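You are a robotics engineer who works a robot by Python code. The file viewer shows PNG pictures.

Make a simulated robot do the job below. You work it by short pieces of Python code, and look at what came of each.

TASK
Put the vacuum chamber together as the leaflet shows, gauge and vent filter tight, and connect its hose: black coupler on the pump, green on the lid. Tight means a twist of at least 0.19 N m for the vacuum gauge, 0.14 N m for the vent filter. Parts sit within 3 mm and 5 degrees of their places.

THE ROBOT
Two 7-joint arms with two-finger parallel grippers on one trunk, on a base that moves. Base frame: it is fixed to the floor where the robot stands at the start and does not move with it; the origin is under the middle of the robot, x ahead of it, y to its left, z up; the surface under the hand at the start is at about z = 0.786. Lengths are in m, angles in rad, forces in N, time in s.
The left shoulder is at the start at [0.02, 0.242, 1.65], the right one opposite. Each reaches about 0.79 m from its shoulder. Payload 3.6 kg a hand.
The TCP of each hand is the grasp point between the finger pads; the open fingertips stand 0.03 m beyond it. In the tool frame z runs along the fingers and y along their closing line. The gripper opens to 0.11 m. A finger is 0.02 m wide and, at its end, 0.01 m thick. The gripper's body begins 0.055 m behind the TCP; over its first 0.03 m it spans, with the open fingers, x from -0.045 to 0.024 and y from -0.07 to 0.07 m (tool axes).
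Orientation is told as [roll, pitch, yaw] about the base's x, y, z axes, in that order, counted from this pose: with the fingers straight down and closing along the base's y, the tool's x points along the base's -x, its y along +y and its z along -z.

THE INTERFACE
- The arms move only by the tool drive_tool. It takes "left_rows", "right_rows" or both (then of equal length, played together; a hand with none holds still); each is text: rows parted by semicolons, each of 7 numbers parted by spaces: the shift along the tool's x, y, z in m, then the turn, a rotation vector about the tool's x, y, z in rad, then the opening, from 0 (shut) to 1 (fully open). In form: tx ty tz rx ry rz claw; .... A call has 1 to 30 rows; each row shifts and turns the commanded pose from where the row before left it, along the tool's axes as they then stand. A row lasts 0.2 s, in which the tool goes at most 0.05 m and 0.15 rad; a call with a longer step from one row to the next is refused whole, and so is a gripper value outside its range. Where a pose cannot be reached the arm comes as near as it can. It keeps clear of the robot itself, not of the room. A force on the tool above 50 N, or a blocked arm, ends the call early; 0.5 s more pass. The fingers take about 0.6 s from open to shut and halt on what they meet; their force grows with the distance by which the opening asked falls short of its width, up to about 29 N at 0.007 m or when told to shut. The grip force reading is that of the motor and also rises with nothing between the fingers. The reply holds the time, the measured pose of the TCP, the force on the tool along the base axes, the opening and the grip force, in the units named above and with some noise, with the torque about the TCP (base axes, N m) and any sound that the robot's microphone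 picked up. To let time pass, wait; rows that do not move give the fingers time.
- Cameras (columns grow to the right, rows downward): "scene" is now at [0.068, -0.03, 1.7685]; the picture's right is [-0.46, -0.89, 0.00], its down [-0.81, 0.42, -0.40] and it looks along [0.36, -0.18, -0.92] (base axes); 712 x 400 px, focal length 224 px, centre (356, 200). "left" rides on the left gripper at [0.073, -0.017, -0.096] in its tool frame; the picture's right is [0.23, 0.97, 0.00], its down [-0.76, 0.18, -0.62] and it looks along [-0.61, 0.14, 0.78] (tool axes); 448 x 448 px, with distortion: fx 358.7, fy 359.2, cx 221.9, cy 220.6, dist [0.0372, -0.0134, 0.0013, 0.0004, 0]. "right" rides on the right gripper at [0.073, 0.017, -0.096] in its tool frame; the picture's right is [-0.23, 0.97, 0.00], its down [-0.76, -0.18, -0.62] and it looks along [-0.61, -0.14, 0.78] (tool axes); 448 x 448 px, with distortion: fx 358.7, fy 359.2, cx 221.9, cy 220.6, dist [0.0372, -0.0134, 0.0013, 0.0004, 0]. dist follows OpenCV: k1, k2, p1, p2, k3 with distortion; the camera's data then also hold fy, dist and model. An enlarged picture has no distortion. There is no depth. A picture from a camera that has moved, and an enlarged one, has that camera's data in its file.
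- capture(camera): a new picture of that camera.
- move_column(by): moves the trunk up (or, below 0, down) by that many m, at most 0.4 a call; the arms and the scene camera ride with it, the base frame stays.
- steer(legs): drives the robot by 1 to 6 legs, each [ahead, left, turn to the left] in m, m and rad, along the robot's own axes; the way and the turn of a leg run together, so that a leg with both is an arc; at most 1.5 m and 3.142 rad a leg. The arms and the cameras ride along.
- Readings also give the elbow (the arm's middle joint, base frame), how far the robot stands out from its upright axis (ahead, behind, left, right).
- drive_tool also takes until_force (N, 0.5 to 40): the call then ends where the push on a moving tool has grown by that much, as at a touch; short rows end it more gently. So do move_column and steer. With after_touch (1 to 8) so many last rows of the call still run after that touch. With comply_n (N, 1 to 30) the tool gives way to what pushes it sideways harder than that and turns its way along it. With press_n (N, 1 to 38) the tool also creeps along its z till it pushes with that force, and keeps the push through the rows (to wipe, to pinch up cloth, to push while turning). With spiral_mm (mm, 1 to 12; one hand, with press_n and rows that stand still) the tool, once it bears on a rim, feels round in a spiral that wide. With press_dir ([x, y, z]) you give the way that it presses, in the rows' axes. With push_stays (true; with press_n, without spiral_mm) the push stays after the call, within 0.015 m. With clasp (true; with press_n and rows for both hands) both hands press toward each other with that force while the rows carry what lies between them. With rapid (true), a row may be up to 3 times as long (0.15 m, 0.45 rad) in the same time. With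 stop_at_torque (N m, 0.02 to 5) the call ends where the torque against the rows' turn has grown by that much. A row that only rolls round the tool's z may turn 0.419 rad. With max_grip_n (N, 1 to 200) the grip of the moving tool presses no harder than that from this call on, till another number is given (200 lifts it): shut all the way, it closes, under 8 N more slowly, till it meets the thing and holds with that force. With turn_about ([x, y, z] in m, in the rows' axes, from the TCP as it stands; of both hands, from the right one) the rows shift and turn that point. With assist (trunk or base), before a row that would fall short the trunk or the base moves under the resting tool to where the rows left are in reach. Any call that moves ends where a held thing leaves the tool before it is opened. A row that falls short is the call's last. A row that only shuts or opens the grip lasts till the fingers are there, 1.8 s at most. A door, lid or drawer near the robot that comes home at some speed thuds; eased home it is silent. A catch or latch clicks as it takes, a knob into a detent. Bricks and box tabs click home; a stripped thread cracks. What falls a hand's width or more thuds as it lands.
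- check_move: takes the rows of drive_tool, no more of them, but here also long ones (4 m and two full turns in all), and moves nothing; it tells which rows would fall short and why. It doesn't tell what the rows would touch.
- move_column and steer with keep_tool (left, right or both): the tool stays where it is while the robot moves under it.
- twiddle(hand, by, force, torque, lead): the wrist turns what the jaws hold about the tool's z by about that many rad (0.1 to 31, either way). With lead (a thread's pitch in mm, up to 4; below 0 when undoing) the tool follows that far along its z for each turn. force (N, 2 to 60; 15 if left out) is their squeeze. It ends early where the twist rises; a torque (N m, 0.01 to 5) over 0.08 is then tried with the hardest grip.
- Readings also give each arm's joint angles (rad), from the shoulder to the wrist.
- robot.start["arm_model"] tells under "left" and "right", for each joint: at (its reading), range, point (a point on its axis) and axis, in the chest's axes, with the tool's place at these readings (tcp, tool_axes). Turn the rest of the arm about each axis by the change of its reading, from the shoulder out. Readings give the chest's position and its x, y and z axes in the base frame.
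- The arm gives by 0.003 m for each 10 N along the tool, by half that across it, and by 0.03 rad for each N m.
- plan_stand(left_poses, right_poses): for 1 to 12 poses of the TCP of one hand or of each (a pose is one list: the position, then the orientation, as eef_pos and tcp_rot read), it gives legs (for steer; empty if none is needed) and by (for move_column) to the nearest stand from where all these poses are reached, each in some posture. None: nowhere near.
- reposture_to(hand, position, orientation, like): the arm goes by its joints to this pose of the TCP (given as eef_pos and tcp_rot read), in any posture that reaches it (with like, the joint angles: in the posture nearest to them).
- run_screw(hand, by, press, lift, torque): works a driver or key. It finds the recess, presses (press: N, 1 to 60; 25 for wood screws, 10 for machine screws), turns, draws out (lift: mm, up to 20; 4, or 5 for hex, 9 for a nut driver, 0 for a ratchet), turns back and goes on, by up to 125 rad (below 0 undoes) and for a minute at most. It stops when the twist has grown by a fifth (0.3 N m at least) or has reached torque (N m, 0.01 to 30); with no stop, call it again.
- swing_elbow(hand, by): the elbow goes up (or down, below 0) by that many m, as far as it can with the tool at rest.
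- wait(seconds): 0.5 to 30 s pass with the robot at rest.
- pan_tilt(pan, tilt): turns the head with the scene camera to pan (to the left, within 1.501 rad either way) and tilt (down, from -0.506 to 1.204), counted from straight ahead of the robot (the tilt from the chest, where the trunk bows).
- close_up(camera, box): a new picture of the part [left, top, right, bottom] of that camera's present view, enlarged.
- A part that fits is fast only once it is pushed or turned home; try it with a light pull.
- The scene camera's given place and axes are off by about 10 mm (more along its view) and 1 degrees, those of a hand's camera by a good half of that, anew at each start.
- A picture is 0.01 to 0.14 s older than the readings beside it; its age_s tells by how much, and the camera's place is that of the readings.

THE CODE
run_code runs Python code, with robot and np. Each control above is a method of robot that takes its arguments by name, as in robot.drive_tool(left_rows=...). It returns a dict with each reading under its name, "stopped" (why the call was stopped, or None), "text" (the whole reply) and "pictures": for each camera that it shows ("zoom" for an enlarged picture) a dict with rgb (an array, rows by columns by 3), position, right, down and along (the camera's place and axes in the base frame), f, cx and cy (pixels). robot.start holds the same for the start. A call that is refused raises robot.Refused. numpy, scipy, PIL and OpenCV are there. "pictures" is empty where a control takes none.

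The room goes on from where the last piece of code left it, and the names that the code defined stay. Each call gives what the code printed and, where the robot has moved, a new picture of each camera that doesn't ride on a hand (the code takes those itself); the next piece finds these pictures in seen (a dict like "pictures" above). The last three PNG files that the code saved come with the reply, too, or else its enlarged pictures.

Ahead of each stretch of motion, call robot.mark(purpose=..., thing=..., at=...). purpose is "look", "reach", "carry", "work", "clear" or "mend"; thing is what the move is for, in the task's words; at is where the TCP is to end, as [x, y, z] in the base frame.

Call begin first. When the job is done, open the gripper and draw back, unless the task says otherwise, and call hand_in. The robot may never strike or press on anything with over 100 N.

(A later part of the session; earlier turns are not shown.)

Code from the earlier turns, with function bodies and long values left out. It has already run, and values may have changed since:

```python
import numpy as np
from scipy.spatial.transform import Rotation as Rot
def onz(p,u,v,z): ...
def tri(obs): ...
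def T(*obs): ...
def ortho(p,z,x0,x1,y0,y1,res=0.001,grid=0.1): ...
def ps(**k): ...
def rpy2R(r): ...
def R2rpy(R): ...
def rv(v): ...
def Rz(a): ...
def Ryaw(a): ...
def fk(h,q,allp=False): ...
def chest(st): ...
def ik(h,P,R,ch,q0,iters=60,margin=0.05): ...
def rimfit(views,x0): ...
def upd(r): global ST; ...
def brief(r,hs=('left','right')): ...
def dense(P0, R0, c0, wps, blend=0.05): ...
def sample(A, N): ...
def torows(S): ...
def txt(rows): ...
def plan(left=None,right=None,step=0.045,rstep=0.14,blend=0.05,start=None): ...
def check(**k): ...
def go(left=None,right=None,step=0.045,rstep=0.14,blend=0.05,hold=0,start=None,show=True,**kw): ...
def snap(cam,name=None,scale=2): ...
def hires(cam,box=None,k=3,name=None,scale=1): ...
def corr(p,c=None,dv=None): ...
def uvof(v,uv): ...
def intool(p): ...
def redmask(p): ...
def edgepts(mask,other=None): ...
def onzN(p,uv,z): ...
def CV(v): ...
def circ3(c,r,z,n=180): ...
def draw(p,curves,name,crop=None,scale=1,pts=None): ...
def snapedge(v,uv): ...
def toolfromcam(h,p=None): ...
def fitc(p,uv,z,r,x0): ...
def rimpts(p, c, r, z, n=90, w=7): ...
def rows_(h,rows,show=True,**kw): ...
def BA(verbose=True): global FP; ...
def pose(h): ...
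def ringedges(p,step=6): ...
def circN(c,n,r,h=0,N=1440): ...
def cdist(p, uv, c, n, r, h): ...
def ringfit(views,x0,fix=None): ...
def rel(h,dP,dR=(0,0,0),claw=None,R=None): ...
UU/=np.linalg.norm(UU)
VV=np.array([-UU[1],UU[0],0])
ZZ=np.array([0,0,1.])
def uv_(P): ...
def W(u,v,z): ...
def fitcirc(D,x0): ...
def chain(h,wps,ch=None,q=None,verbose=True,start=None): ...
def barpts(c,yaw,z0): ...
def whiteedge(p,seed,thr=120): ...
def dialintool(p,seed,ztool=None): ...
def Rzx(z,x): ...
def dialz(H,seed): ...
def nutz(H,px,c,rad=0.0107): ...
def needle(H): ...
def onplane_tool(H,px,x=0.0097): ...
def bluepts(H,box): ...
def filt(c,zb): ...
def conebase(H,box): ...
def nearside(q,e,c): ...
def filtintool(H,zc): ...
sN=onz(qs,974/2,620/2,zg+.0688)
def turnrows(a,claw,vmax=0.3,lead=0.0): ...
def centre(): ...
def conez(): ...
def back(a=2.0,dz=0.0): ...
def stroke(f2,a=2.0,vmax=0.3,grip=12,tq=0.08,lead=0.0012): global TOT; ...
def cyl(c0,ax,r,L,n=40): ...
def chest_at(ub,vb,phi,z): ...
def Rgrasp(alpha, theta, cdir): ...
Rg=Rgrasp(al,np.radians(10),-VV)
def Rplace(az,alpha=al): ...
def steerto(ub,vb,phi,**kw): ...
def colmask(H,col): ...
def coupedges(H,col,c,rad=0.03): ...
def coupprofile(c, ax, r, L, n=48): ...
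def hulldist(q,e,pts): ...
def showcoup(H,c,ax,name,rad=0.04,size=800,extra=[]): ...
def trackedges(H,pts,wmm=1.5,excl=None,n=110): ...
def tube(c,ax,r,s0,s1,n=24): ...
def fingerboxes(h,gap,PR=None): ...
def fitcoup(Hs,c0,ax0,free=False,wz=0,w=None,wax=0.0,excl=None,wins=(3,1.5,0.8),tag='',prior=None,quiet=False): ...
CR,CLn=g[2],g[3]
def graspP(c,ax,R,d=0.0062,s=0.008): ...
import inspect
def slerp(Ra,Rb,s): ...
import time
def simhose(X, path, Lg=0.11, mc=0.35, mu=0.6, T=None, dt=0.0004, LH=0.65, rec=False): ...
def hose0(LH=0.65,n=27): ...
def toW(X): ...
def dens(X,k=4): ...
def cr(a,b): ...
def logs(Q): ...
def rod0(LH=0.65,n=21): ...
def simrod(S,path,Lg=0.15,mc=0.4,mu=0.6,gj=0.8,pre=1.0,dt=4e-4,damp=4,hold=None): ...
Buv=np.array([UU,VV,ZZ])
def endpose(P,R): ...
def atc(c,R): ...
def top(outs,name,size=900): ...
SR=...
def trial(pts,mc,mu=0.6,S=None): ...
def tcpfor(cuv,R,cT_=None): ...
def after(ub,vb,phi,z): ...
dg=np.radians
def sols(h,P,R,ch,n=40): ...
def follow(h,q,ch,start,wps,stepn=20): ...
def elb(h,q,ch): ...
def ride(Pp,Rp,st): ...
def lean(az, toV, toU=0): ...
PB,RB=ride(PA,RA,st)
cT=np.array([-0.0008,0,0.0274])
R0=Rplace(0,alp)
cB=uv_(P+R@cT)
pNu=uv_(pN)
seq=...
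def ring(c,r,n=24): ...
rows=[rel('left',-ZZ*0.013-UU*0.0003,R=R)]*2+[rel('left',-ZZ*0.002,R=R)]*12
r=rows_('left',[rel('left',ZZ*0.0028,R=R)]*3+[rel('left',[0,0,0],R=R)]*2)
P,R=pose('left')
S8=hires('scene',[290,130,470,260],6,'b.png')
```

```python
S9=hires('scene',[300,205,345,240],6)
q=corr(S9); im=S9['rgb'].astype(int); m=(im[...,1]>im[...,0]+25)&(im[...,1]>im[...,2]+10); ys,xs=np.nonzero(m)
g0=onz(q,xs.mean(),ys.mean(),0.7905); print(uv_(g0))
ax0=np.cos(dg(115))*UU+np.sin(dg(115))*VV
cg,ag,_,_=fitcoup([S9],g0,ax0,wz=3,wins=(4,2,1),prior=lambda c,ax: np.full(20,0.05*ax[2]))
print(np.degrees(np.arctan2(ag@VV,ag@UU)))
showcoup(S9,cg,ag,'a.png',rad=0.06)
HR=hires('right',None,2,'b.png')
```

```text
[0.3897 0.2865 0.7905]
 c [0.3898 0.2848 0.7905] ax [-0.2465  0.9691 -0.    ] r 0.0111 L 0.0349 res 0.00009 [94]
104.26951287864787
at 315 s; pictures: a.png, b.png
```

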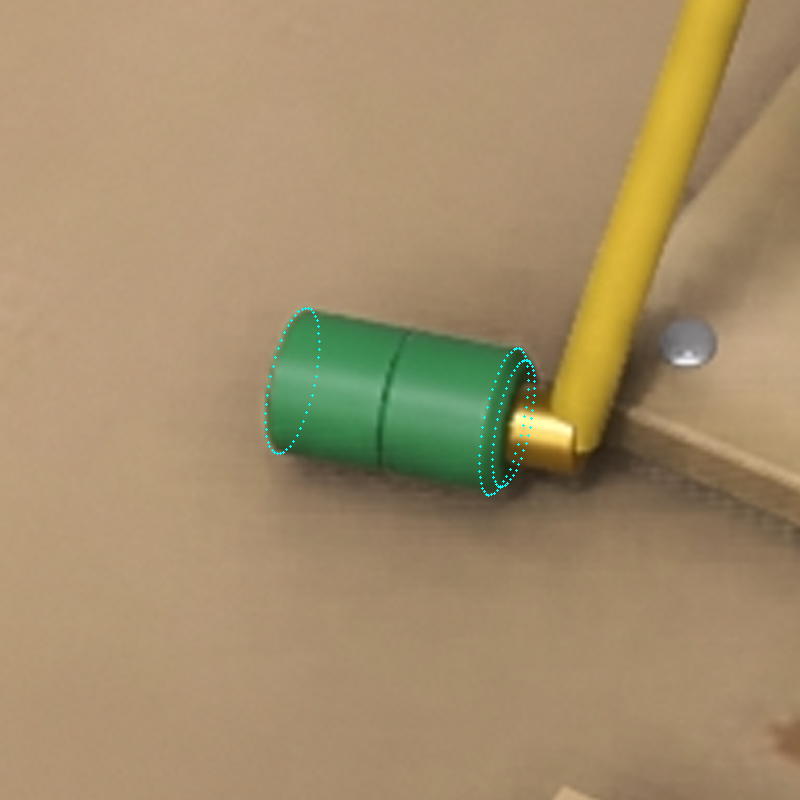

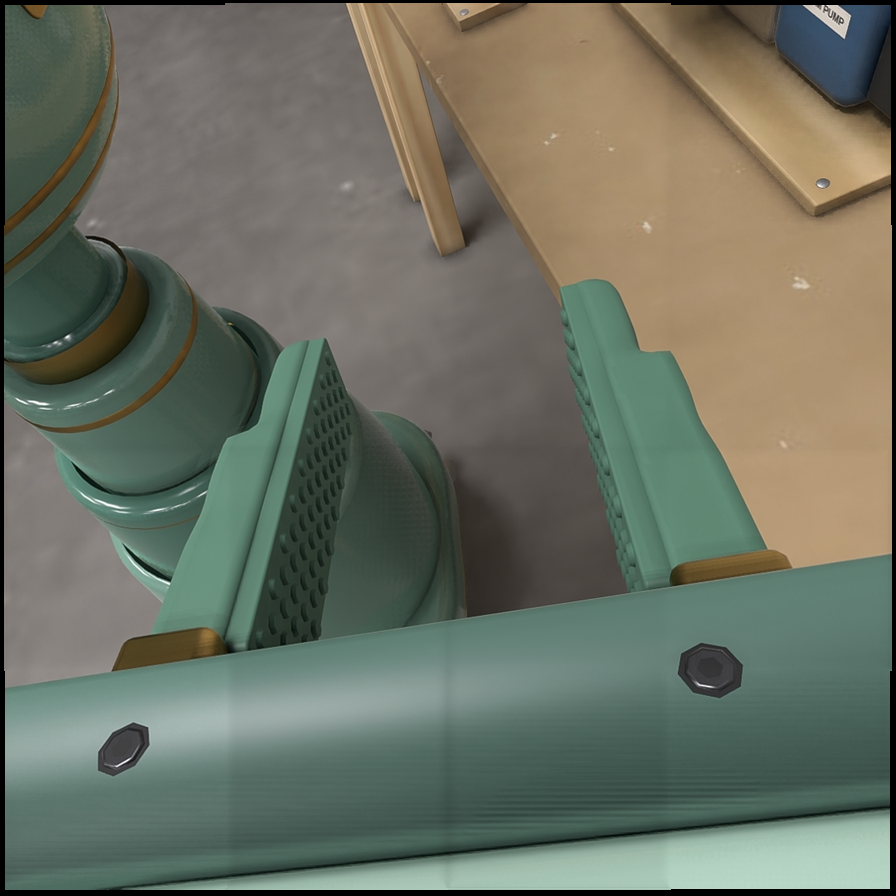

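```python
src=inspect.getsource(simrod).replace("kb[-1]*=2","kb[-1]*=kend").replace("hold=None)","hold=None,kend=0.0,kst=2.0)").replace("kb[0]*=2","kb[0]*=kst")
src=src.replace("c0=X[0].copy(); Q0=Q[0].copy()","c0=X[0].copy(); Q0=Q[0].copy(); g0=X[-2].copy()").replace("for c1,Q1,T in path:","for ip,(c1,Q1,T) in enumerate(path):")
src=src.replace("            d=Q[:,:,2]","            if hold is not None: X[-2]=g0+(hold[ip]-g0)*(k+1)/K; V[-2]=0\n            d=Q[:,:,2]").replace("c0=np.array(c1);","g0=X[-2].copy(); c0=np.array(c1);")
exec(src)
cP=np.array([pNu[0],pNu[1],0.9323]); gF=uv_(cg-ag*0.029)
print(gF)
t0=time.time(); outs=[]; SS={}
for Lg in(0.175,0.22,0.27):
    S=simrod(SR,[(*atc(cB,RB),1.2),(*atc(seq[1][0],seq[1][1]),1.2),(*atc(cP,R0),1.0),(*atc(cP,R0),1.5)],Lg=Lg,hold=[np.array([0.38,0.47,0.80]),np.array([0.38,0.40,0.79]),gF,gF])[-1]; outs.append(S); SS[Lg]=S
print(time.time()-t0)
draw(corr(S8),[toW(dens(x['X'][:-1],6)) for x in outs],'a.png'); top(outs,'b.png')
```

```text
[0.397  0.2567 0.7905]
8.437817096710205
at 315 s; pictures: a.png, b.png
```

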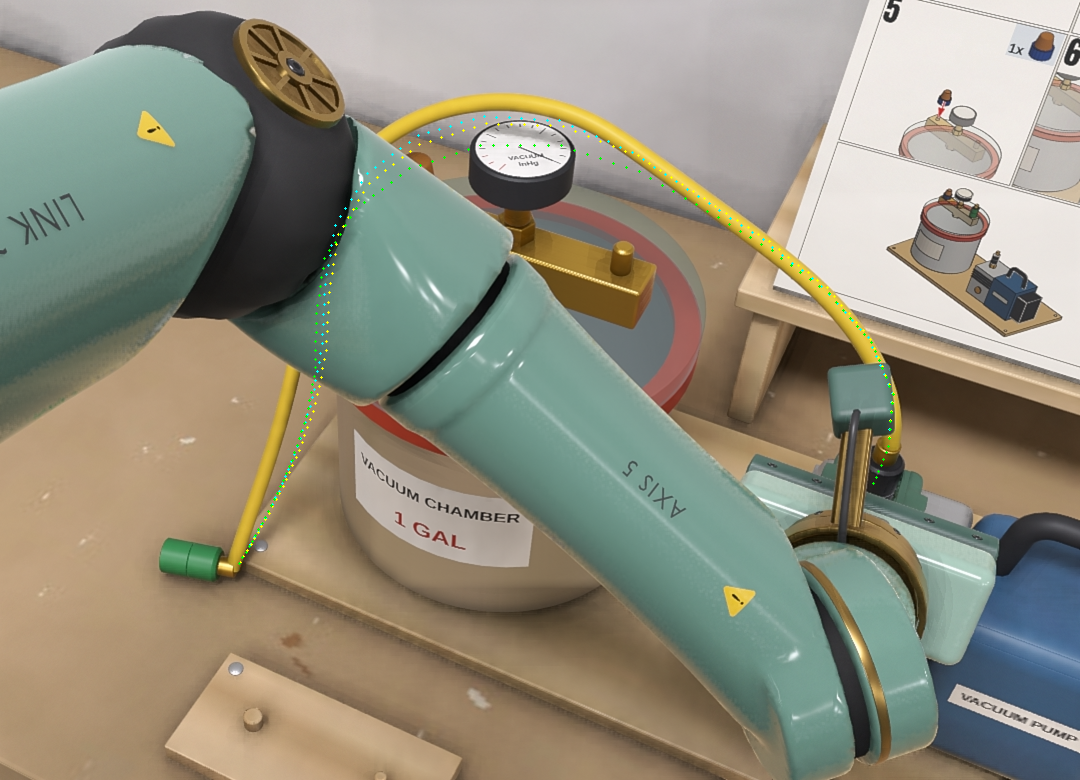

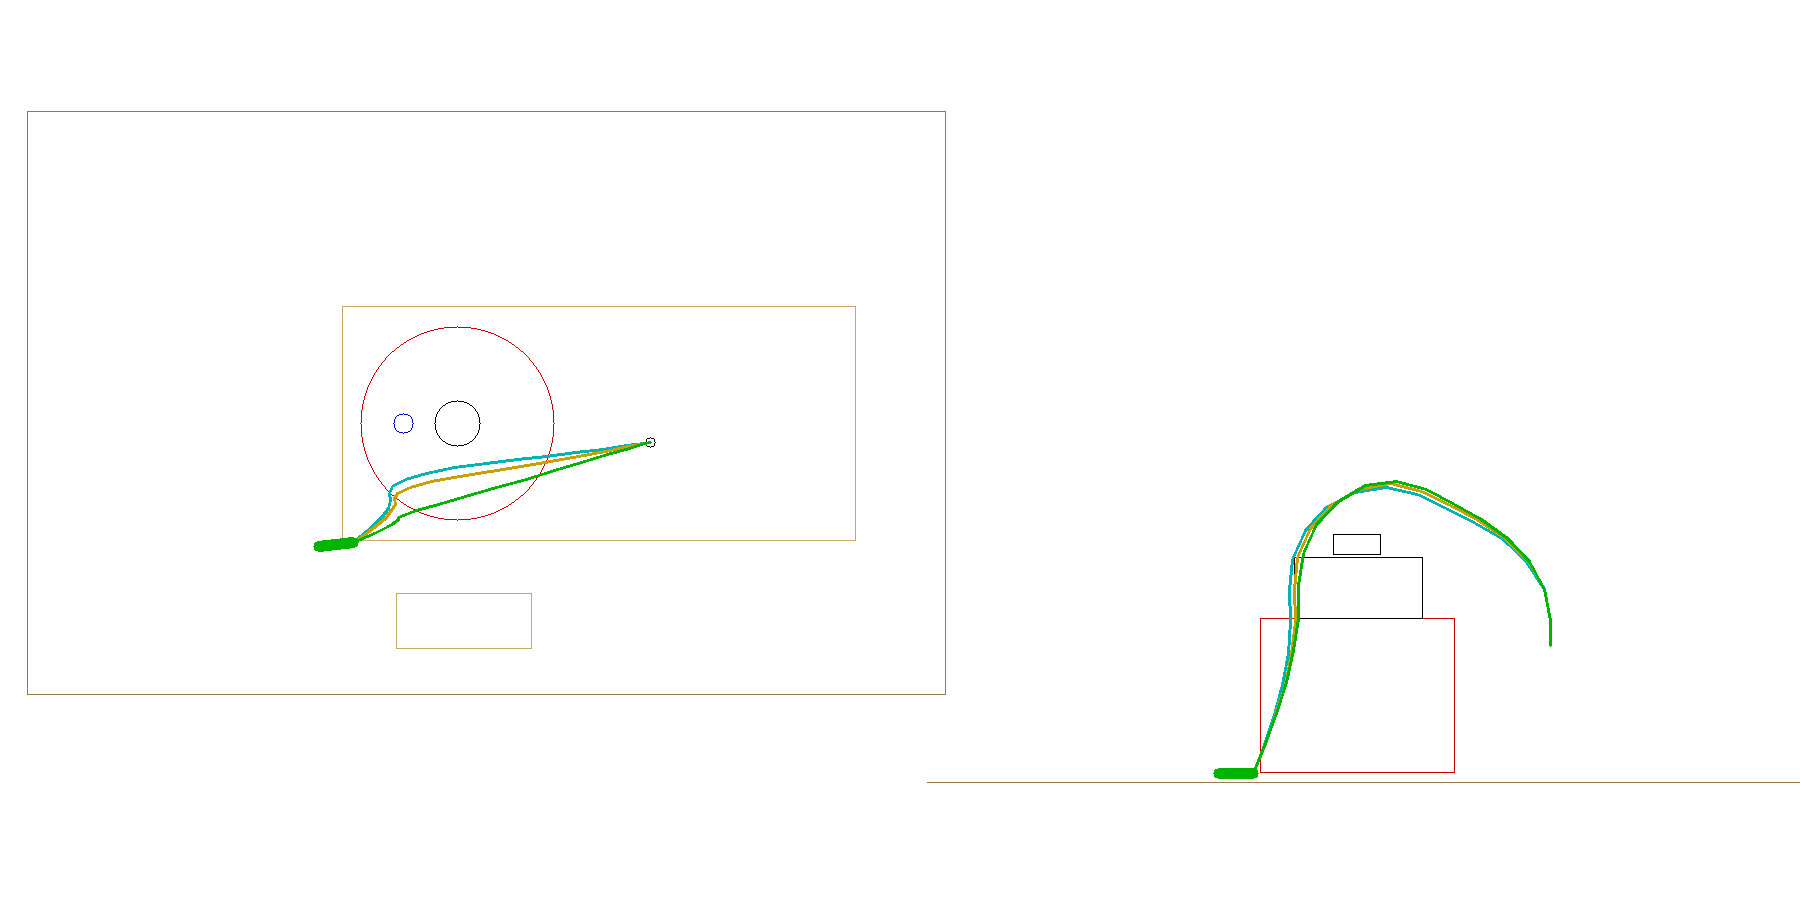

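```python
def boxpts(x0,x1,y0,y1,z0,z1,n=4): return np.array([[x,y,z] for x in np.linspace(x0,x1,n) for y in np.linspace(y0,y1,n+2) for z in np.linspace(z0,z1,n)])
def handpts(gap):
    g=gap/2
    A=[boxpts(-.01,.01,s*g,s*(g+.010),0.003,.03,3) for s in(-1,1)]+[boxpts(-.01,.01,s*g,s*(g+.015),-.055,.003,5) for s in(-1,1)]
    A+=[boxpts(-.024,.024,-.062,.062,-.13,-.055,5),boxpts(-.047,-.024,-.022,.022,-.11,-.055),boxpts(.055,.10,-.037,.003,-.125,-.085)]
    A+=[np.array([[.045*np.cos(a),.045*np.sin(a),z] for a in np.linspace(0,6.28,12) for z in np.linspace(-.24,-.12,5)])]
    return np.vstack(A)
def cyl(X,c,r,z0,z1):
    dr=np.hypot(X[:,0]-c[0],X[:,1]-c[1])-r; dzz=np.maximum(z0-X[:,2],X[:,2]-z1); return np.where((dr>0)&(dzz>0),np.hypot(dr,dzz),np.maximum(dr,dzz)).min()
def bx(X,lo_,hi_):
    d=np.maximum(np.array(lo_)-X,X-np.array(hi_)); return np.where(d.max(1)>0,np.linalg.norm(np.maximum(d,0),axis=1),d.max(1)).min()
hoseN=dens(np.array([gF,[0.46,0.232,0.955],[0.49,0.21,1.06],[0.50,0.15,1.115],[0.505,0.08,1.105],[0.508,-0.03,1.05],[0.508,-0.073,0.98],[0.508,-0.073,0.92]]),10)
def clear_(P,R,gap,hose=None):
    X=(P+handpts(gap)@R.T)@Buv.T; hose=hoseN if hose is None else hose
    return dict(pot=cyl(X,(0.529,0.142),0.108,0.79,0.963),gauge=cyl(X,(0.529,0.142),0.0265,1.03,1.057),bar=bx(X,(0.515,0.067,0.96),(0.543,0.217,0.9995)),filt=cyl(X,(0.529,0.202),0.012,1,1.031),pump=bx(X,(0.45,-0.28,0.79),(0.56,-0.03,0.90)),hose=np.linalg.norm(X[:,None]-hose[None],axis=2).min()-0.005,bench=X[:,2].min()-0.78)
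def sweep(wps,start,c0,blend=0.04,hose=None):
    A=dense(start[0],start[1],c0,wps,blend); L=[clear_(a[:3],Rot.from_quat(a[3:7]).as_matrix(),max(0.0207,a[7]*0.11),hose) for a in A[np.r_[np.arange(0,len(A),8),len(A)-1]]]
    print({k:(round(min(l[k] for l in L),3),int(np.argmin([l[k] for l in L]))) for k in L[0]},len(L))
a2=dg(5); th=dg(8)
def Rgreen(ax,alpha=a2,theta=th):
    R_=Rgrasp(alpha,theta,ax)
    if R_[:,2]@UU<Rgrasp(alpha,-theta,ax)[:,2]@UU: R_=Rgrasp(alpha,-theta,ax)
    return R_@Rz(np.pi)
Rgg=Rgreen(ag); print(Buv@Rgg)
cG=np.array([0,0,0.0235]); Pgg=cg-Rgg@cG; print(clear_(Pgg,Rgg,0.036))
P,R=pose('left')
wG=[(P-R[:,2]*0.045,R,0.33),(tcpfor([0.38,0.06,0.95],slerp(R,Rgg,0.55)),slerp(R,Rgg,0.55),0.33),(tcpfor([0.35,0.26,0.89],slerp(R,Rgg,0.95)),slerp(R,Rgg,0.95),0.33),(Pgg-Rgg[:,2]*0.055+ag*0.015,Rgg,0.33)]
sweep(wG,(P,R),0.33); q=chain('left',wG+[(Pgg,Rgg,0)]); check(left=wG)
Rd=Rplace(dg(10),a2)@Rz(np.pi); sNu=uv_(sN); print(sNu)
wL=[(Pgg+ZZ*0.06-UU*0.01,Rgg,0),(tcpfor([0.37,0.24,1.0],slerp(Rgg,Rd,0.4),cG),slerp(Rgg,Rd,0.4),0),(tcpfor([0.45,0.09,1.085],Rd,cG),Rd,0),(tcpfor([sNu[0],sNu[1],1.06],Rd,cG),Rd,0),(tcpfor([sNu[0],sNu[1],1.017],Rd,cG),Rd,0)]
chain('left',wL,q=q,start=(Pgg,Rgg)); sweep(wL,(Pgg,Rgg),0,blend=0.02,hose=hoseN[-25:])
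```

```text
[[-0.2573  0.9597  0.1129]
 [ 0.9625  0.2441  0.1186]
 [ 0.0863  0.1392 -0.9865]]
{'pot': np.float64(0.03982349883806911), 'gauge': np.float64(0.13097593071062424), 'bar': np.float64(0.08813998574251339), 'filt': np.float64(0.10810186628488225), 'pump': np.float64(0.262069320693998), 'hose': np.float64(0.010563026419115808), 'bench': np.float64(-0.0006724263418491638)}
{'pot': (np.float64(0.023), 61), 'gauge': (np.float64(0.105), 66), 'bar': (np.float64(0.099), 92), 'filt': (np.float64(0.108), 92), 'pump': (np.float64(0.023), 0), 'hose': (np.float64(0.012), 1), 'bench': (np.float64(0.054), 92)} 93
[ 1.32  0.47 -2.07  1.68  0.52 -1.68 -0.51] err 0.0000 elbow uvz [0.264 0.164 1.211] wrist [ 0.271 -0.073  1.045]
[ 1.16  0.82 -1.66  2.01  1.18 -2.03  0.18] err 0.0000 elbow uvz [0.224 0.268 1.203] wrist [ 0.264 -0.007  1.122]
[ 1.02  1.33 -1.56  1.8   1.37 -1.26 -0.12] err 0.0000 elbow uvz [0.126 0.384 1.253] wrist [0.316 0.226 1.102]
[ 0.97  1.22 -1.56  1.46  1.47 -1.08 -0.35] err 0.0001 elbow uvz [0.145 0.365 1.229] wrist [0.356 0.267 1.055]
[ 0.9   1.06 -1.57  1.24  1.45 -0.96 -0.42] err 0.0002 elbow uvz [0.163 0.336 1.194] wrist [0.366 0.259 1.001]
19 rows: every row is in reach
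[0.5277 0.0829 1.0168]
[ 0.98  1.22 -1.56  1.49  1.47 -1.1  -0.31] err 0.0002 elbow uvz [0.146 0.365 1.231] wrist [0.356 0.26  1.061]
[ 0.99  1.67 -1.5   2.15  0.78 -0.73  0.66] err 0.0002 elbow uvz [0.049 0.422 1.314] wrist [0.24  0.261 1.168]
[ 0.86  1.   -1.42  2.11  0.08 -1.89  2.39] err 0.0001 elbow uvz [0.169 0.323 1.181] wrist [0.241 0.053 1.104]
[ 0.97  0.88 -1.47  1.77  0.01 -1.63  2.35] err 0.0002 elbow uvz [0.198 0.289 1.179] wrist [0.318 0.046 1.079]
[ 0.92  0.83 -1.51  1.65 -0.07 -1.59  2.44] err 0.0002 elbow uvz [0.196 0.276 1.162] wrist [0.318 0.046 1.036]
{'pot': (np.float64(0.029), 106), 'gauge': (np.float64(0.011), 100), 'bar': (np.float64(0.007), 106), 'filt': (np.float64(0.086), 106), 'pump': (np.float64(0.07), 106), 'hose': (np.float64(0.026), 100), 'bench': (np.float64(0.0), 0)} 107
at 315 s; pictures: scene
```

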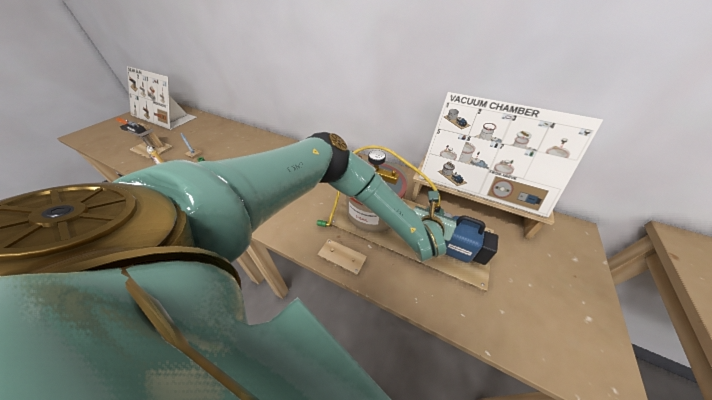

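```python
P,R=pose('left')
robot.mark(purpose='clear',thing='black coupler',at=list(map(float,wG[0][0])))
r=rows_('left',[rel('left',[0,0,0],claw=0.33,R=R)])
robot.mark(purpose='reach',thing='green coupler',at=list(map(float,Pgg)))
r=go(left=wG,step=0.045,rstep=0.14,blend=0.035)
H11=hires('left',None,2,'b.png')
S10=hires('scene',[270,110,500,290],5,'a.png')
```

```text
t 316.4 stopped: None
  left p [0.4311, -0.2334, 0.9457] rot [-0.005, 1.129, 2.788] F [-0.6, -0.3, -1.4] M [0.02, 0.01, 0.0] gap 0.0367 gf 0.1 q [1.328, 0.412, -2.101, 1.47, 0.468, -1.478, -0.559]
  >> left joints allow a turn about the tool's z of: [2.793, -5.236]
19 rows
t 320.6 stopped: None
  left p [0.4544, 0.1426, 0.8694] rot [0.133, 0.087, -1.662] F [-0.2, -0.7, -0.2] M [-0.01, 0.02, 0.02] gap 0.0367 gf 0.0 q [0.949, 1.213, -1.524, 1.459, 1.482, -1.103, -0.354]
  >> left joints allow a turn about the tool's z of: [2.618, -3.316]
  err left [-0.0004 -0.0006  0.0023] [ 0.004   0.0061 -0.0064]
at 321 s; pictures: scene, b.png, a.png
```

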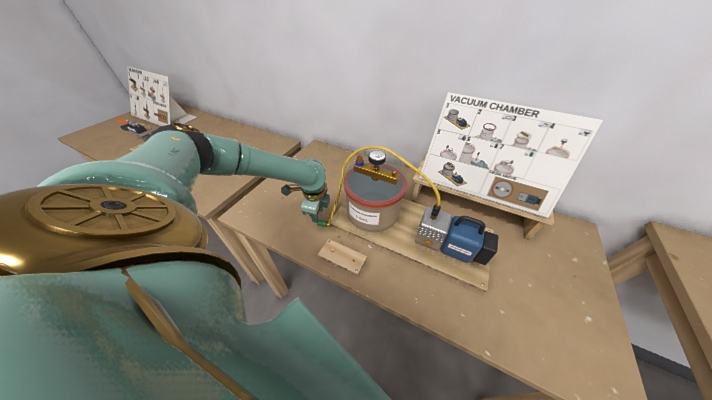

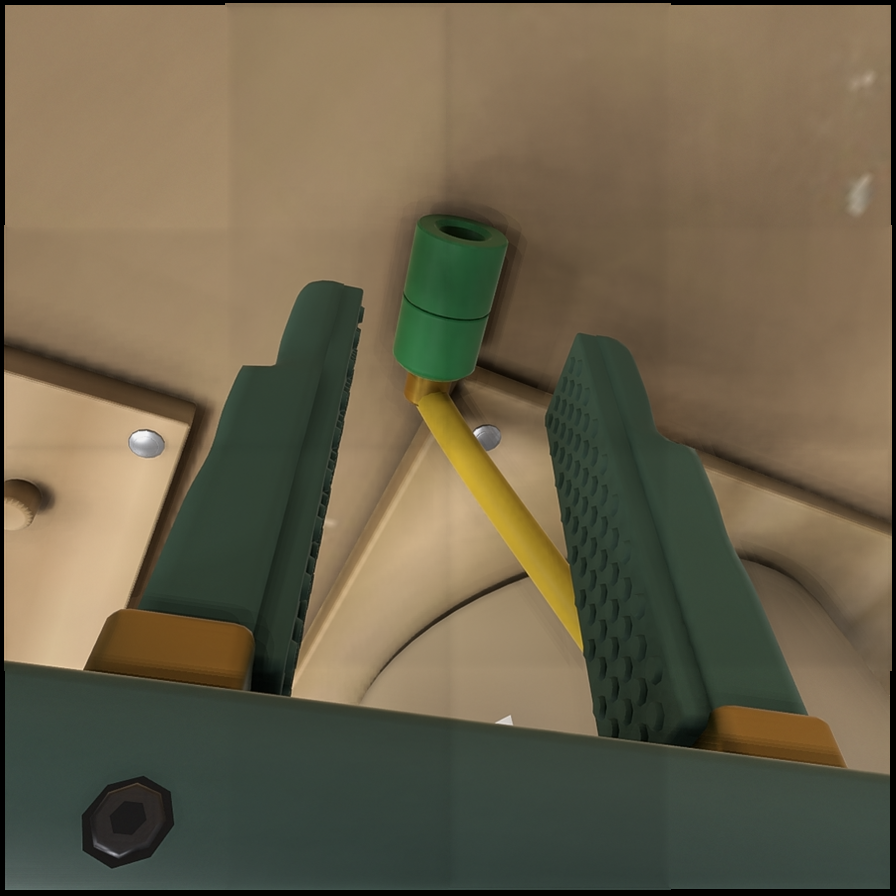

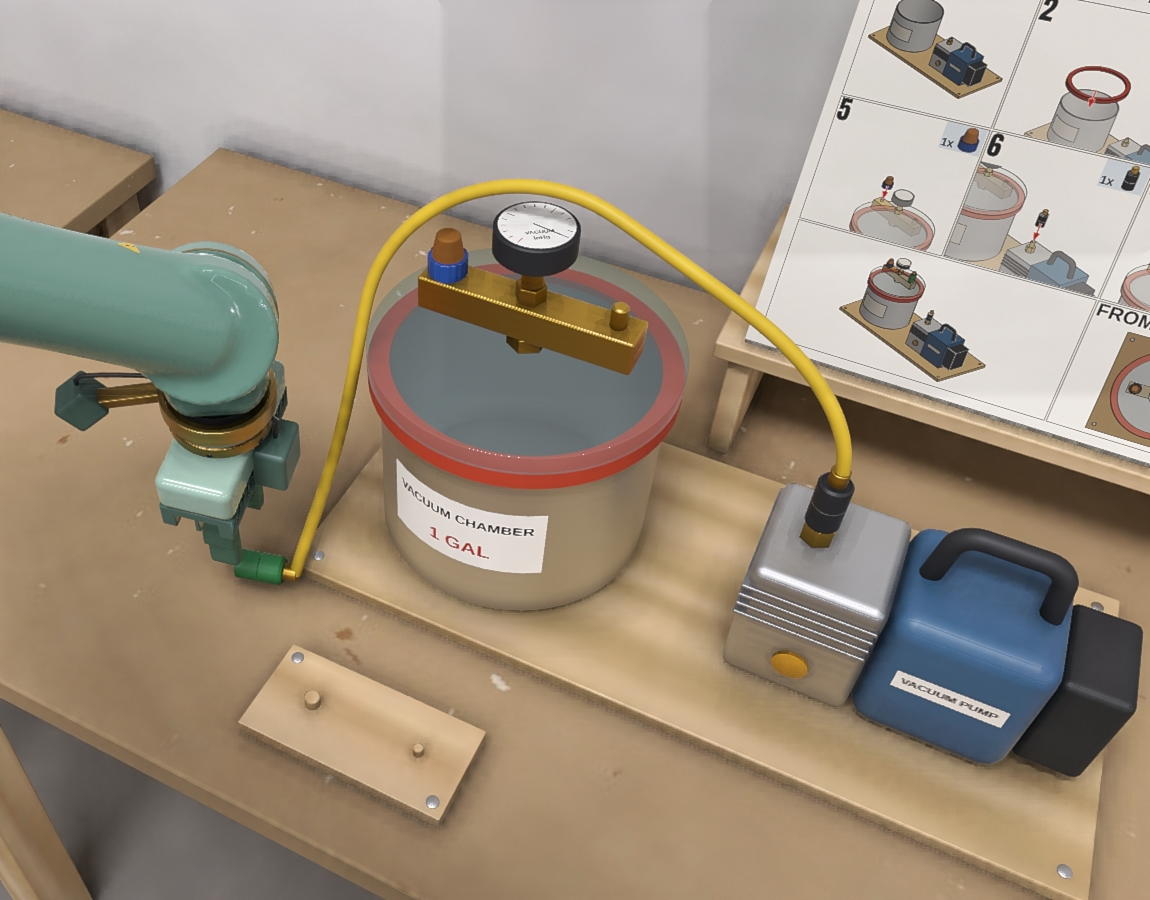

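```python
H12=hires('left',[170,80,320,330],4); S11=hires('scene',[300,180,360,240],6)
P,R=H12['tool']
cg2,ag2,_,_=fitcoup([H12,S11],cg,ag,wz=1,excl=[fingerboxes('left',0.0367,(P,R))]*2,w=[1,0.5])
cg3,ag3,_,_=fitcoup([H12],cg2,ag2,wz=3,excl=[fingerboxes('left',0.0367,(P,R))])
showcoup(H12,cg2,ag2,'a.png',rad=0.035,size=600)
# hose's lower leg as a straight line from both views
def yline(Hh,rowsel):
    im=Hh['rgb'].astype(int); m=(im[...,0]>130)&(im[...,2]<0.42*im[...,0])&(im[...,1]>0.72*im[...,0]); out=[]
    for y in rowsel:
        xs=np.nonzero(m[y])[0]
        if len(xs)>3: out.append((xs.mean(),y))
    return np.array(out)
def plane(Hh,pts):
    q=corr(Hh); D=np.array([q['along']+q['right']*(x-q['cx'])/q['f']+q['down']*(y-q['cy'])/q['f'] for x,y in pts]); n=np.linalg.svd(D)[2][-1]; return n,n@q['position']
pa=yline(H12,range(540,790,10)); pb=yline(S11,range(150,250,6)); print(len(pa),len(pb))
(n1,d1),(n2,d2)=plane(H12,pa),plane(S11,pb)
leg=np.array([uv_(np.linalg.solve(np.array([n1,n2,ZZ]),[d1,d2,z])) for z in(0.79,0.83,0.87,0.91,0.955)]); print(leg)
```

```text
c [0.3894 0.2854 0.7905] ax [-0.2593  0.9648  0.0441] r 0.0111 L 0.0349 res 0.00008 [97, 75]
 c [0.3894 0.2854 0.7905] ax [-0.2561  0.9659  0.039 ] r 0.0111 L 0.0349 res 0.00004 [97]
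25 17
[[0.3942 0.2589 0.79  ]
 [0.4163 0.2537 0.83  ]
 [0.4385 0.2485 0.87  ]
 [0.4607 0.2434 0.91  ]
 [0.4856 0.2376 0.955 ]]
at 321 s; pictures: a.png
```

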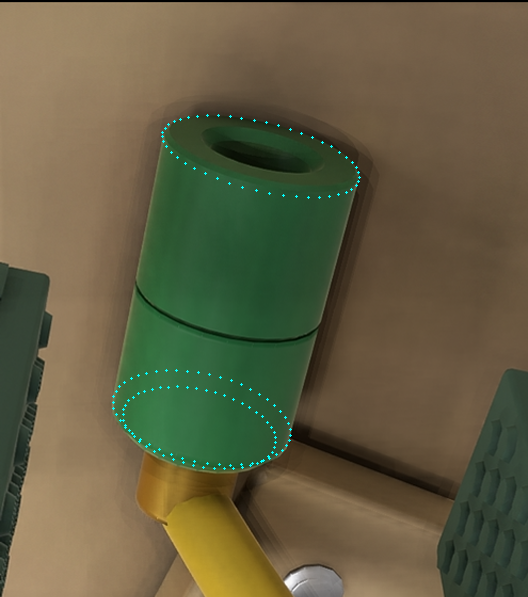

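```python
print('earlier touch, model clearance',clear_(W(0.8389,0.2992,0.8151),Rg,0.040)['bench'])
agh=ag2-ZZ*ag2[2]; agh/=np.linalg.norm(agh); Rgg=Rgreen(agh,a2,dg(3))
cG=np.array([0,0,0.0222]); Pgg=cg2-Rgg@cG; print(uv_(Pgg),clear_(Pgg,Rgg,0.0367,hose=dens(leg,10)))
robot.mark(purpose='reach',thing='green coupler',at=list(map(float,Pgg)))
r=go(left=[(Pgg-Rgg[:,2]*0.022,Rgg,0.33),(Pgg,Rgg,0.33)],step=0.016,blend=0.01,until_force=5)
P,R=pose('left'); print(R.T@(cg2-P),clear_(P,R,0.0367)['bench'])
H13=hires('left',[100,50,380,330],3,'a.png')
```

```text
earlier touch, model clearance -0.001047590795946629
[0.3888 0.2832 0.8126] {'pot': np.float64(0.03452108826646423), 'gauge': np.float64(0.11828643138118586), 'bar': np.float64(0.08067769289905097), 'filt': np.float64(0.10123318874716064), 'pump': np.float64(0.26255592475757533), 'hose': np.float64(0.010415451810109114), 'bench': np.float64(0.00039241564692293895)}
6 rows
t 324.2 stopped: None
  left p [0.4629, 0.1321, 0.8121] rot [0.052, 0.088, -1.648] F [0.1, 1.1, 2.9] M [0.02, 0.09, -0.01] gap 0.0367 gf 0.0 q [0.92, 1.021, -1.56, 1.14, 1.616, -1.045, -0.529]
  >> left joints allow a turn about the tool's z of: [2.443, -3.491]
  err left [-0.0007 -0.0005 -0.0005] [-0.001  -0.0014  0.0039]
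[0.0006 0.0007 0.0218] -0.00012884997204143378
at 324 s; pictures: scene, a.png
```

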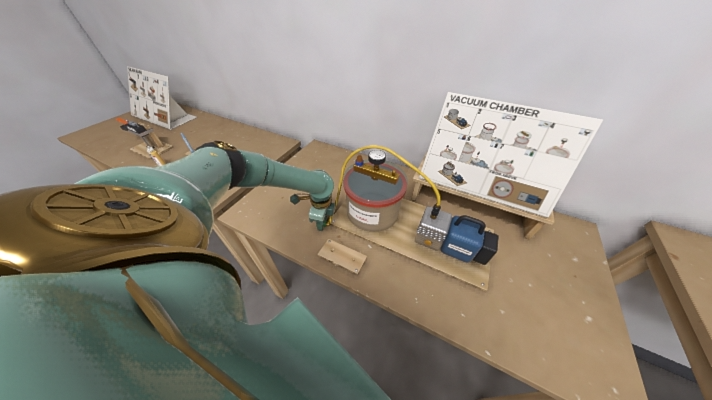

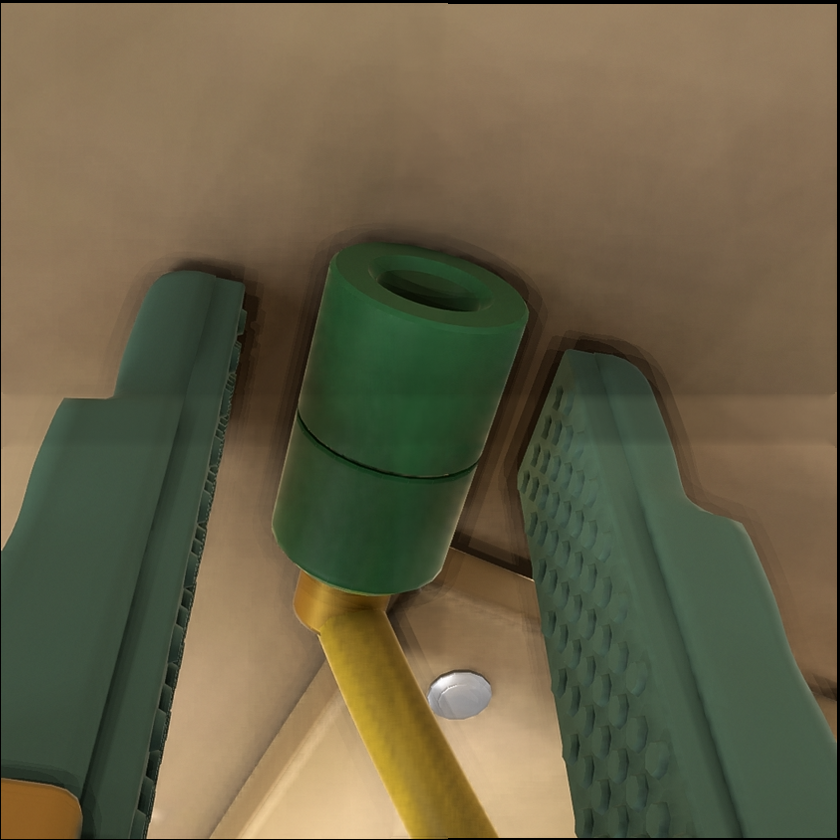

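```python
r=rows_('left',[rel('left',[0,0,0.0005],claw=0.22),rel('left',[0,0,0],claw=0.0)])
H14=hires('left',[150,90,310,290],4); P,R=H14['tool']
c,ax,_,_=fitcoup([H14],P+R@np.array([0.0006,0,0.022]),ag2,excl=[fingerboxes('left',0.0207,(P,R))],prior=lambda c,ax: np.r_[np.full(10,(c-P)@R[:,1]),np.full(10,0.02*ax@R[:,1]),np.full(5,c[2]-0.7905)])
print('tool c',R.T@(c-P),'ax',R.T@ax); showcoup(H14,c,ax,'a.png',rad=0.03,size=600)
cG=R.T@(c-P); aG=R.T@ax
Rd=Rplace(dg(10),a2)@Rz(np.pi)
Rm=slerp(R,Rd,0.4)
wL=[(P+ZZ*0.06-UU*0.01,R,0),(tcpfor([0.37,0.24,1.0],Rm,cG),Rm,0),(tcpfor([0.45,0.095,1.085],Rd,cG),Rd,0),(tcpfor([sNu[0],sNu[1],1.062],Rd,cG),Rd,0)]
holds=[uv_(w[0]+w[1]@(cG-aG*0.029)) for w in wL]+[np.array([sNu[0],sNu[1],1.046])]*2
for Lg,nm in((0.175,'b.png'),(0.22,'c.png')):
    o=simrod(SS[Lg],[(*atc(cP,R0),T) for T in(0.4,1.0,1.2,0.7,1.0,2.0)],Lg=Lg,hold=holds,mc=0.05); top(o,nm)
```

```text
t 324.9 stopped: None
  left p [0.4628, 0.1316, 0.8116] rot [0.049, 0.087, -1.648] F [-1.3, 0.3, 1.5] M [-0.01, 0.05, -0.05] gap 0.021 gf 29.0 q [0.92, 1.019, -1.559, 1.138, 1.621, -1.049, -0.531]
  >> left joints allow a turn about the tool's z of: [2.443, -3.491]
 c [0.3885 0.285  0.7905] ax [-0.2684  0.9628  0.0325] r 0.0111 L 0.0349 res 0.00003 [38]
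tool c [ 0.0002 -0.0001  0.0215] ax [ 0.9986 -0.0019  0.0536]
at 325 s; pictures: scene, a.png, b.png, c.png
```

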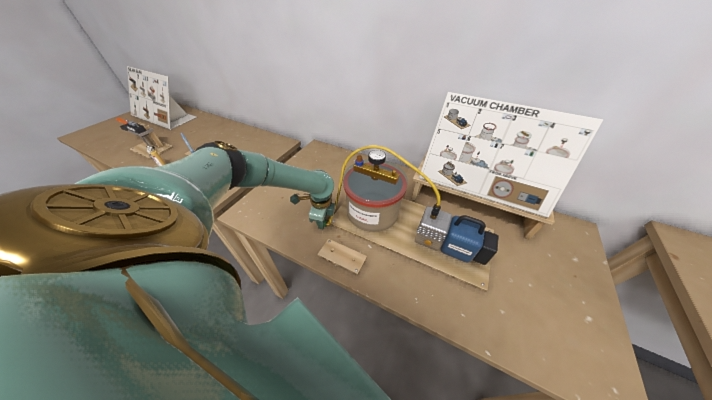

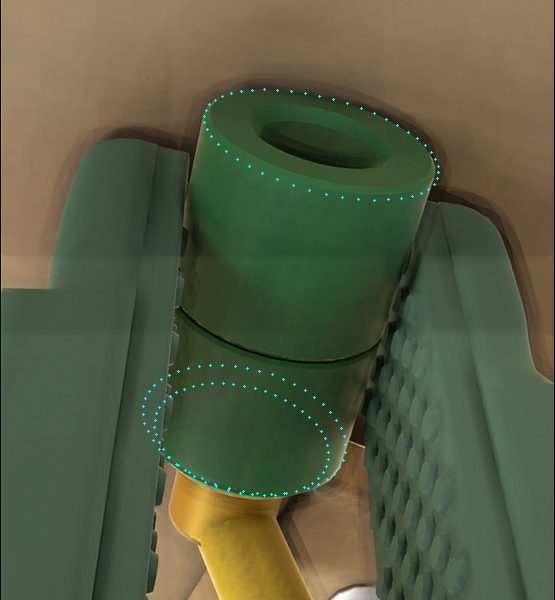

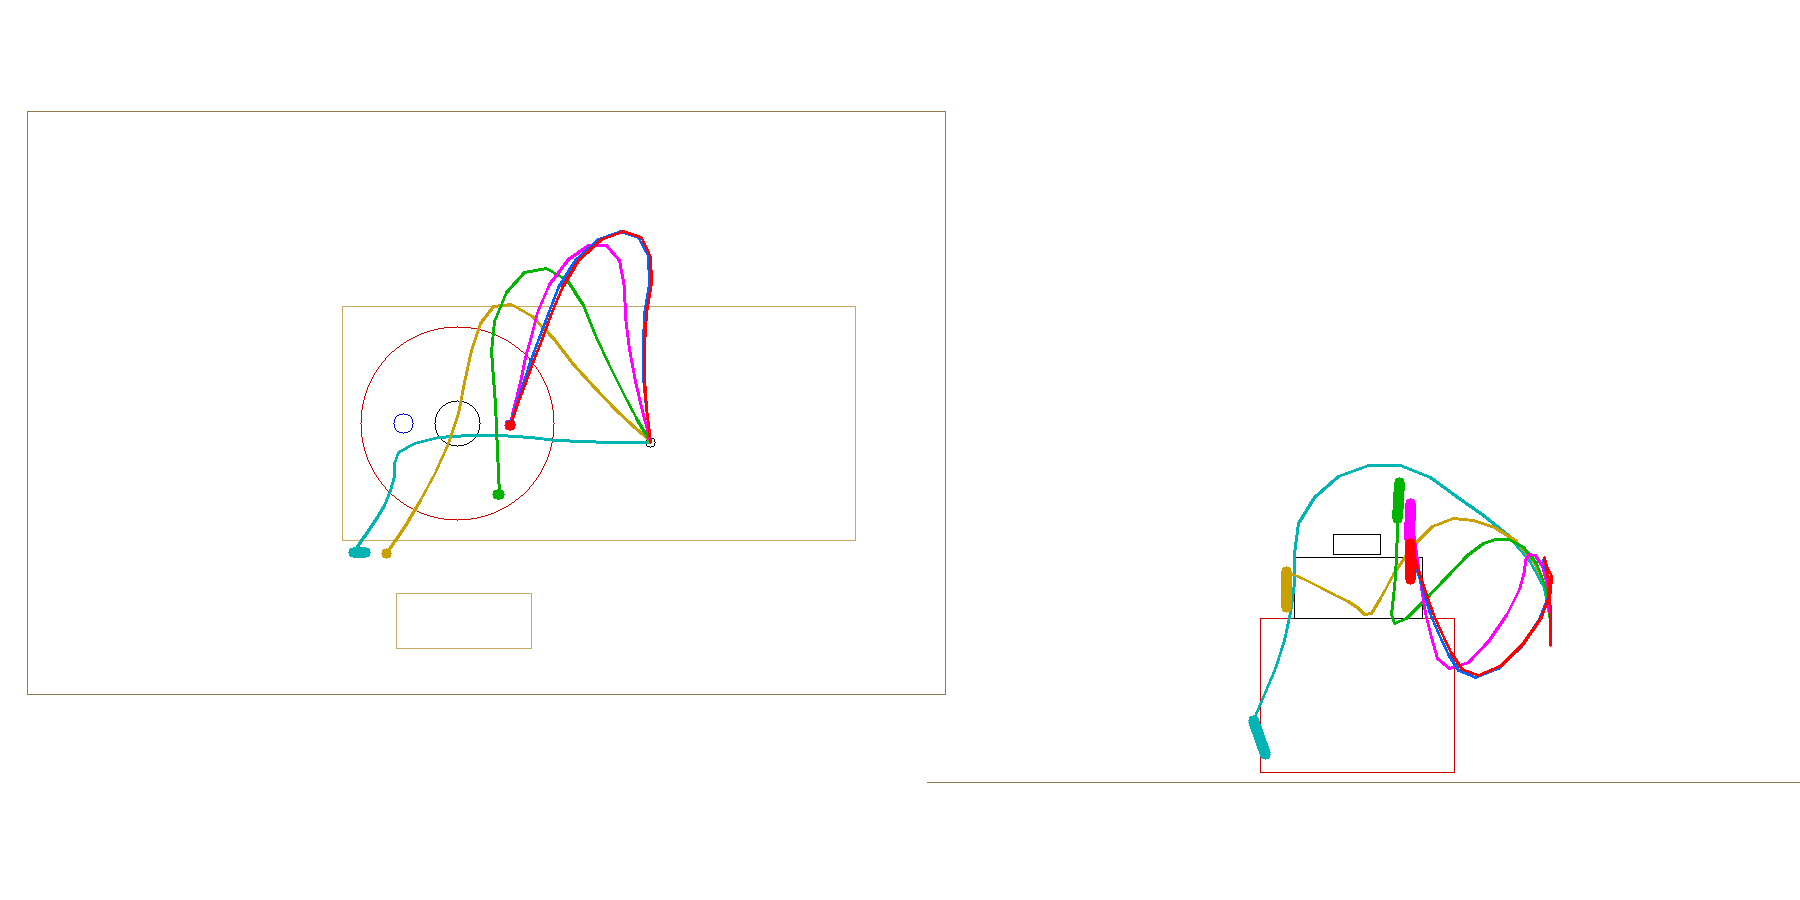

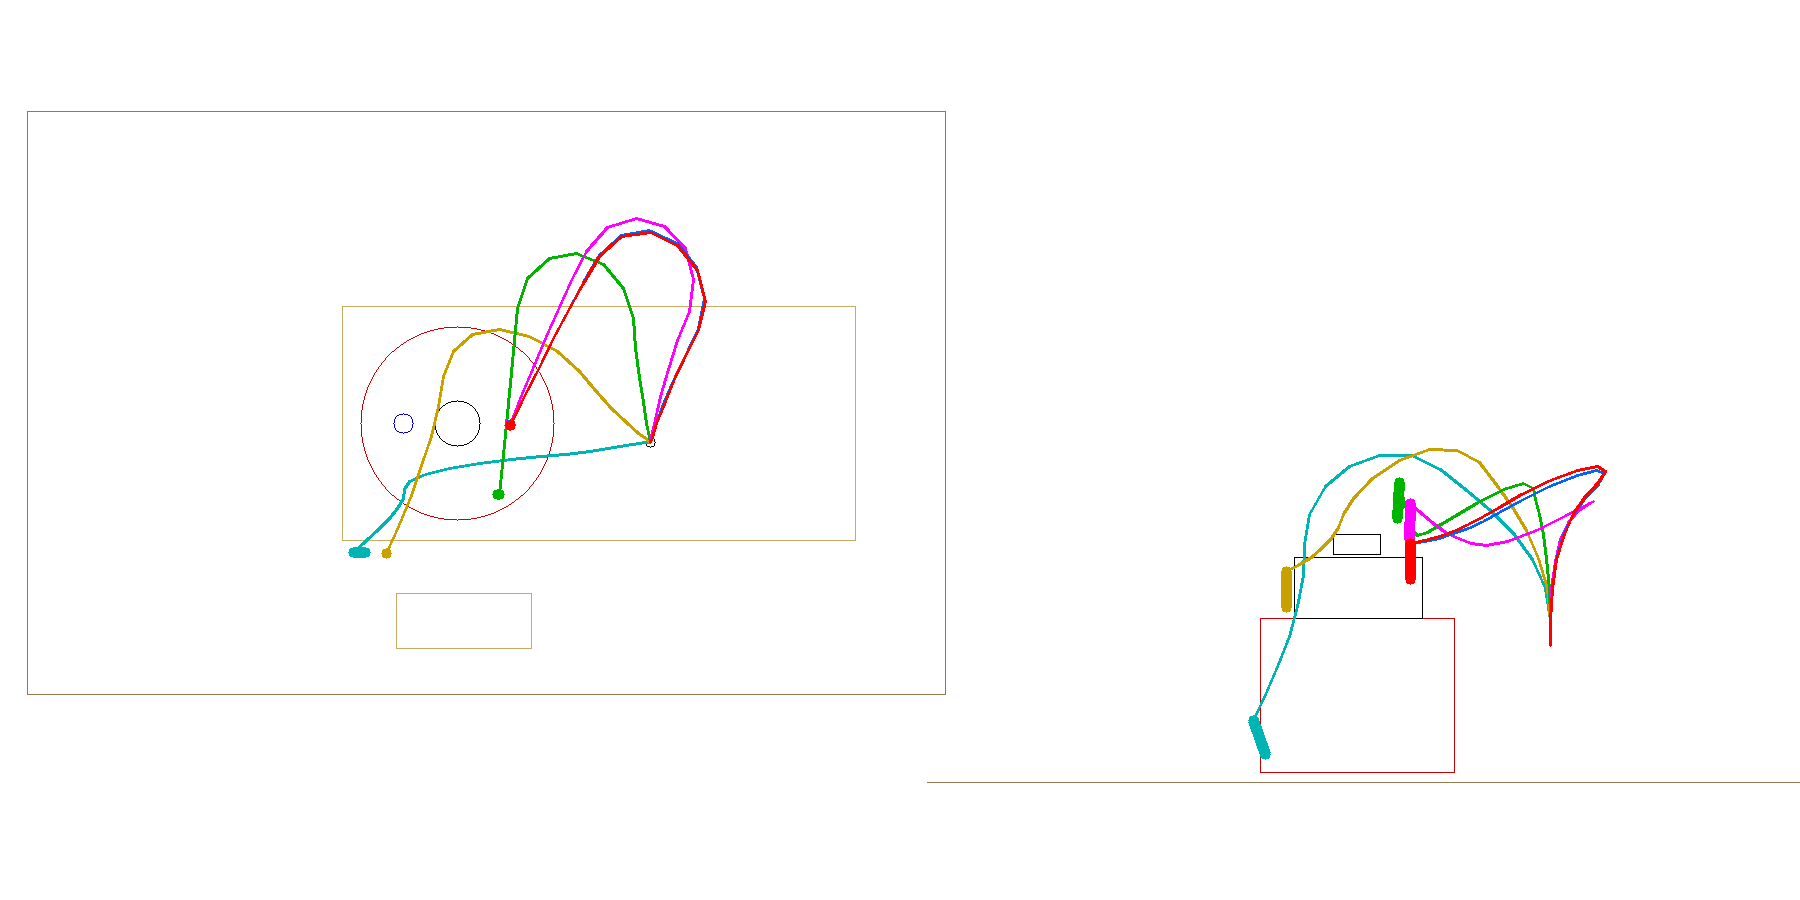

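```python
gF=np.array([0.396,0.258,0.7905]); fits={}
def rescale(S,LHn):
    l0=S['l0'].copy(); l0[1:-1]*=LHn/0.65; return dict(S,l0=l0)
for LHn,Lg in((0.67,0.175),(0.67,0.2),(0.685,0.2),(0.685,0.23)):
    fits[LHn,Lg]=simrod(rescale(SS[0.175],LHn),[(*atc(cP,R0),2.5)],Lg=Lg,hold=[gF],mc=0.05,damp=6)[-1]; print(LHn,Lg,fits[LHn,Lg]['X'][[5,8,11,13,15]].round(3).tolist())
draw(corr(S10),[toW(dens(x['X'][:-1],6)) for x in fits.values()],'a.png')
```

```text
0.67 0.175 [[0.531, 0.027, 1.055], [0.565, 0.13, 1.075], [0.565, 0.226, 1.026], [0.532, 0.252, 0.968], [0.488, 0.253, 0.907]]
0.67 0.2 [[0.497, 0.01, 1.075], [0.487, 0.111, 1.119], [0.471, 0.203, 1.07], [0.455, 0.221, 1.001], [0.437, 0.221, 0.928]]
0.685 0.2 [[0.502, 0.011, 1.079], [0.498, 0.114, 1.125], [0.484, 0.209, 1.074], [0.466, 0.226, 1.004], [0.444, 0.225, 0.931]]
0.685 0.23 [[0.5, 0.009, 1.081], [0.492, 0.111, 1.127], [0.478, 0.206, 1.075], [0.462, 0.222, 1.005], [0.442, 0.222, 0.931]]
at 325 s; pictures: a.png
```

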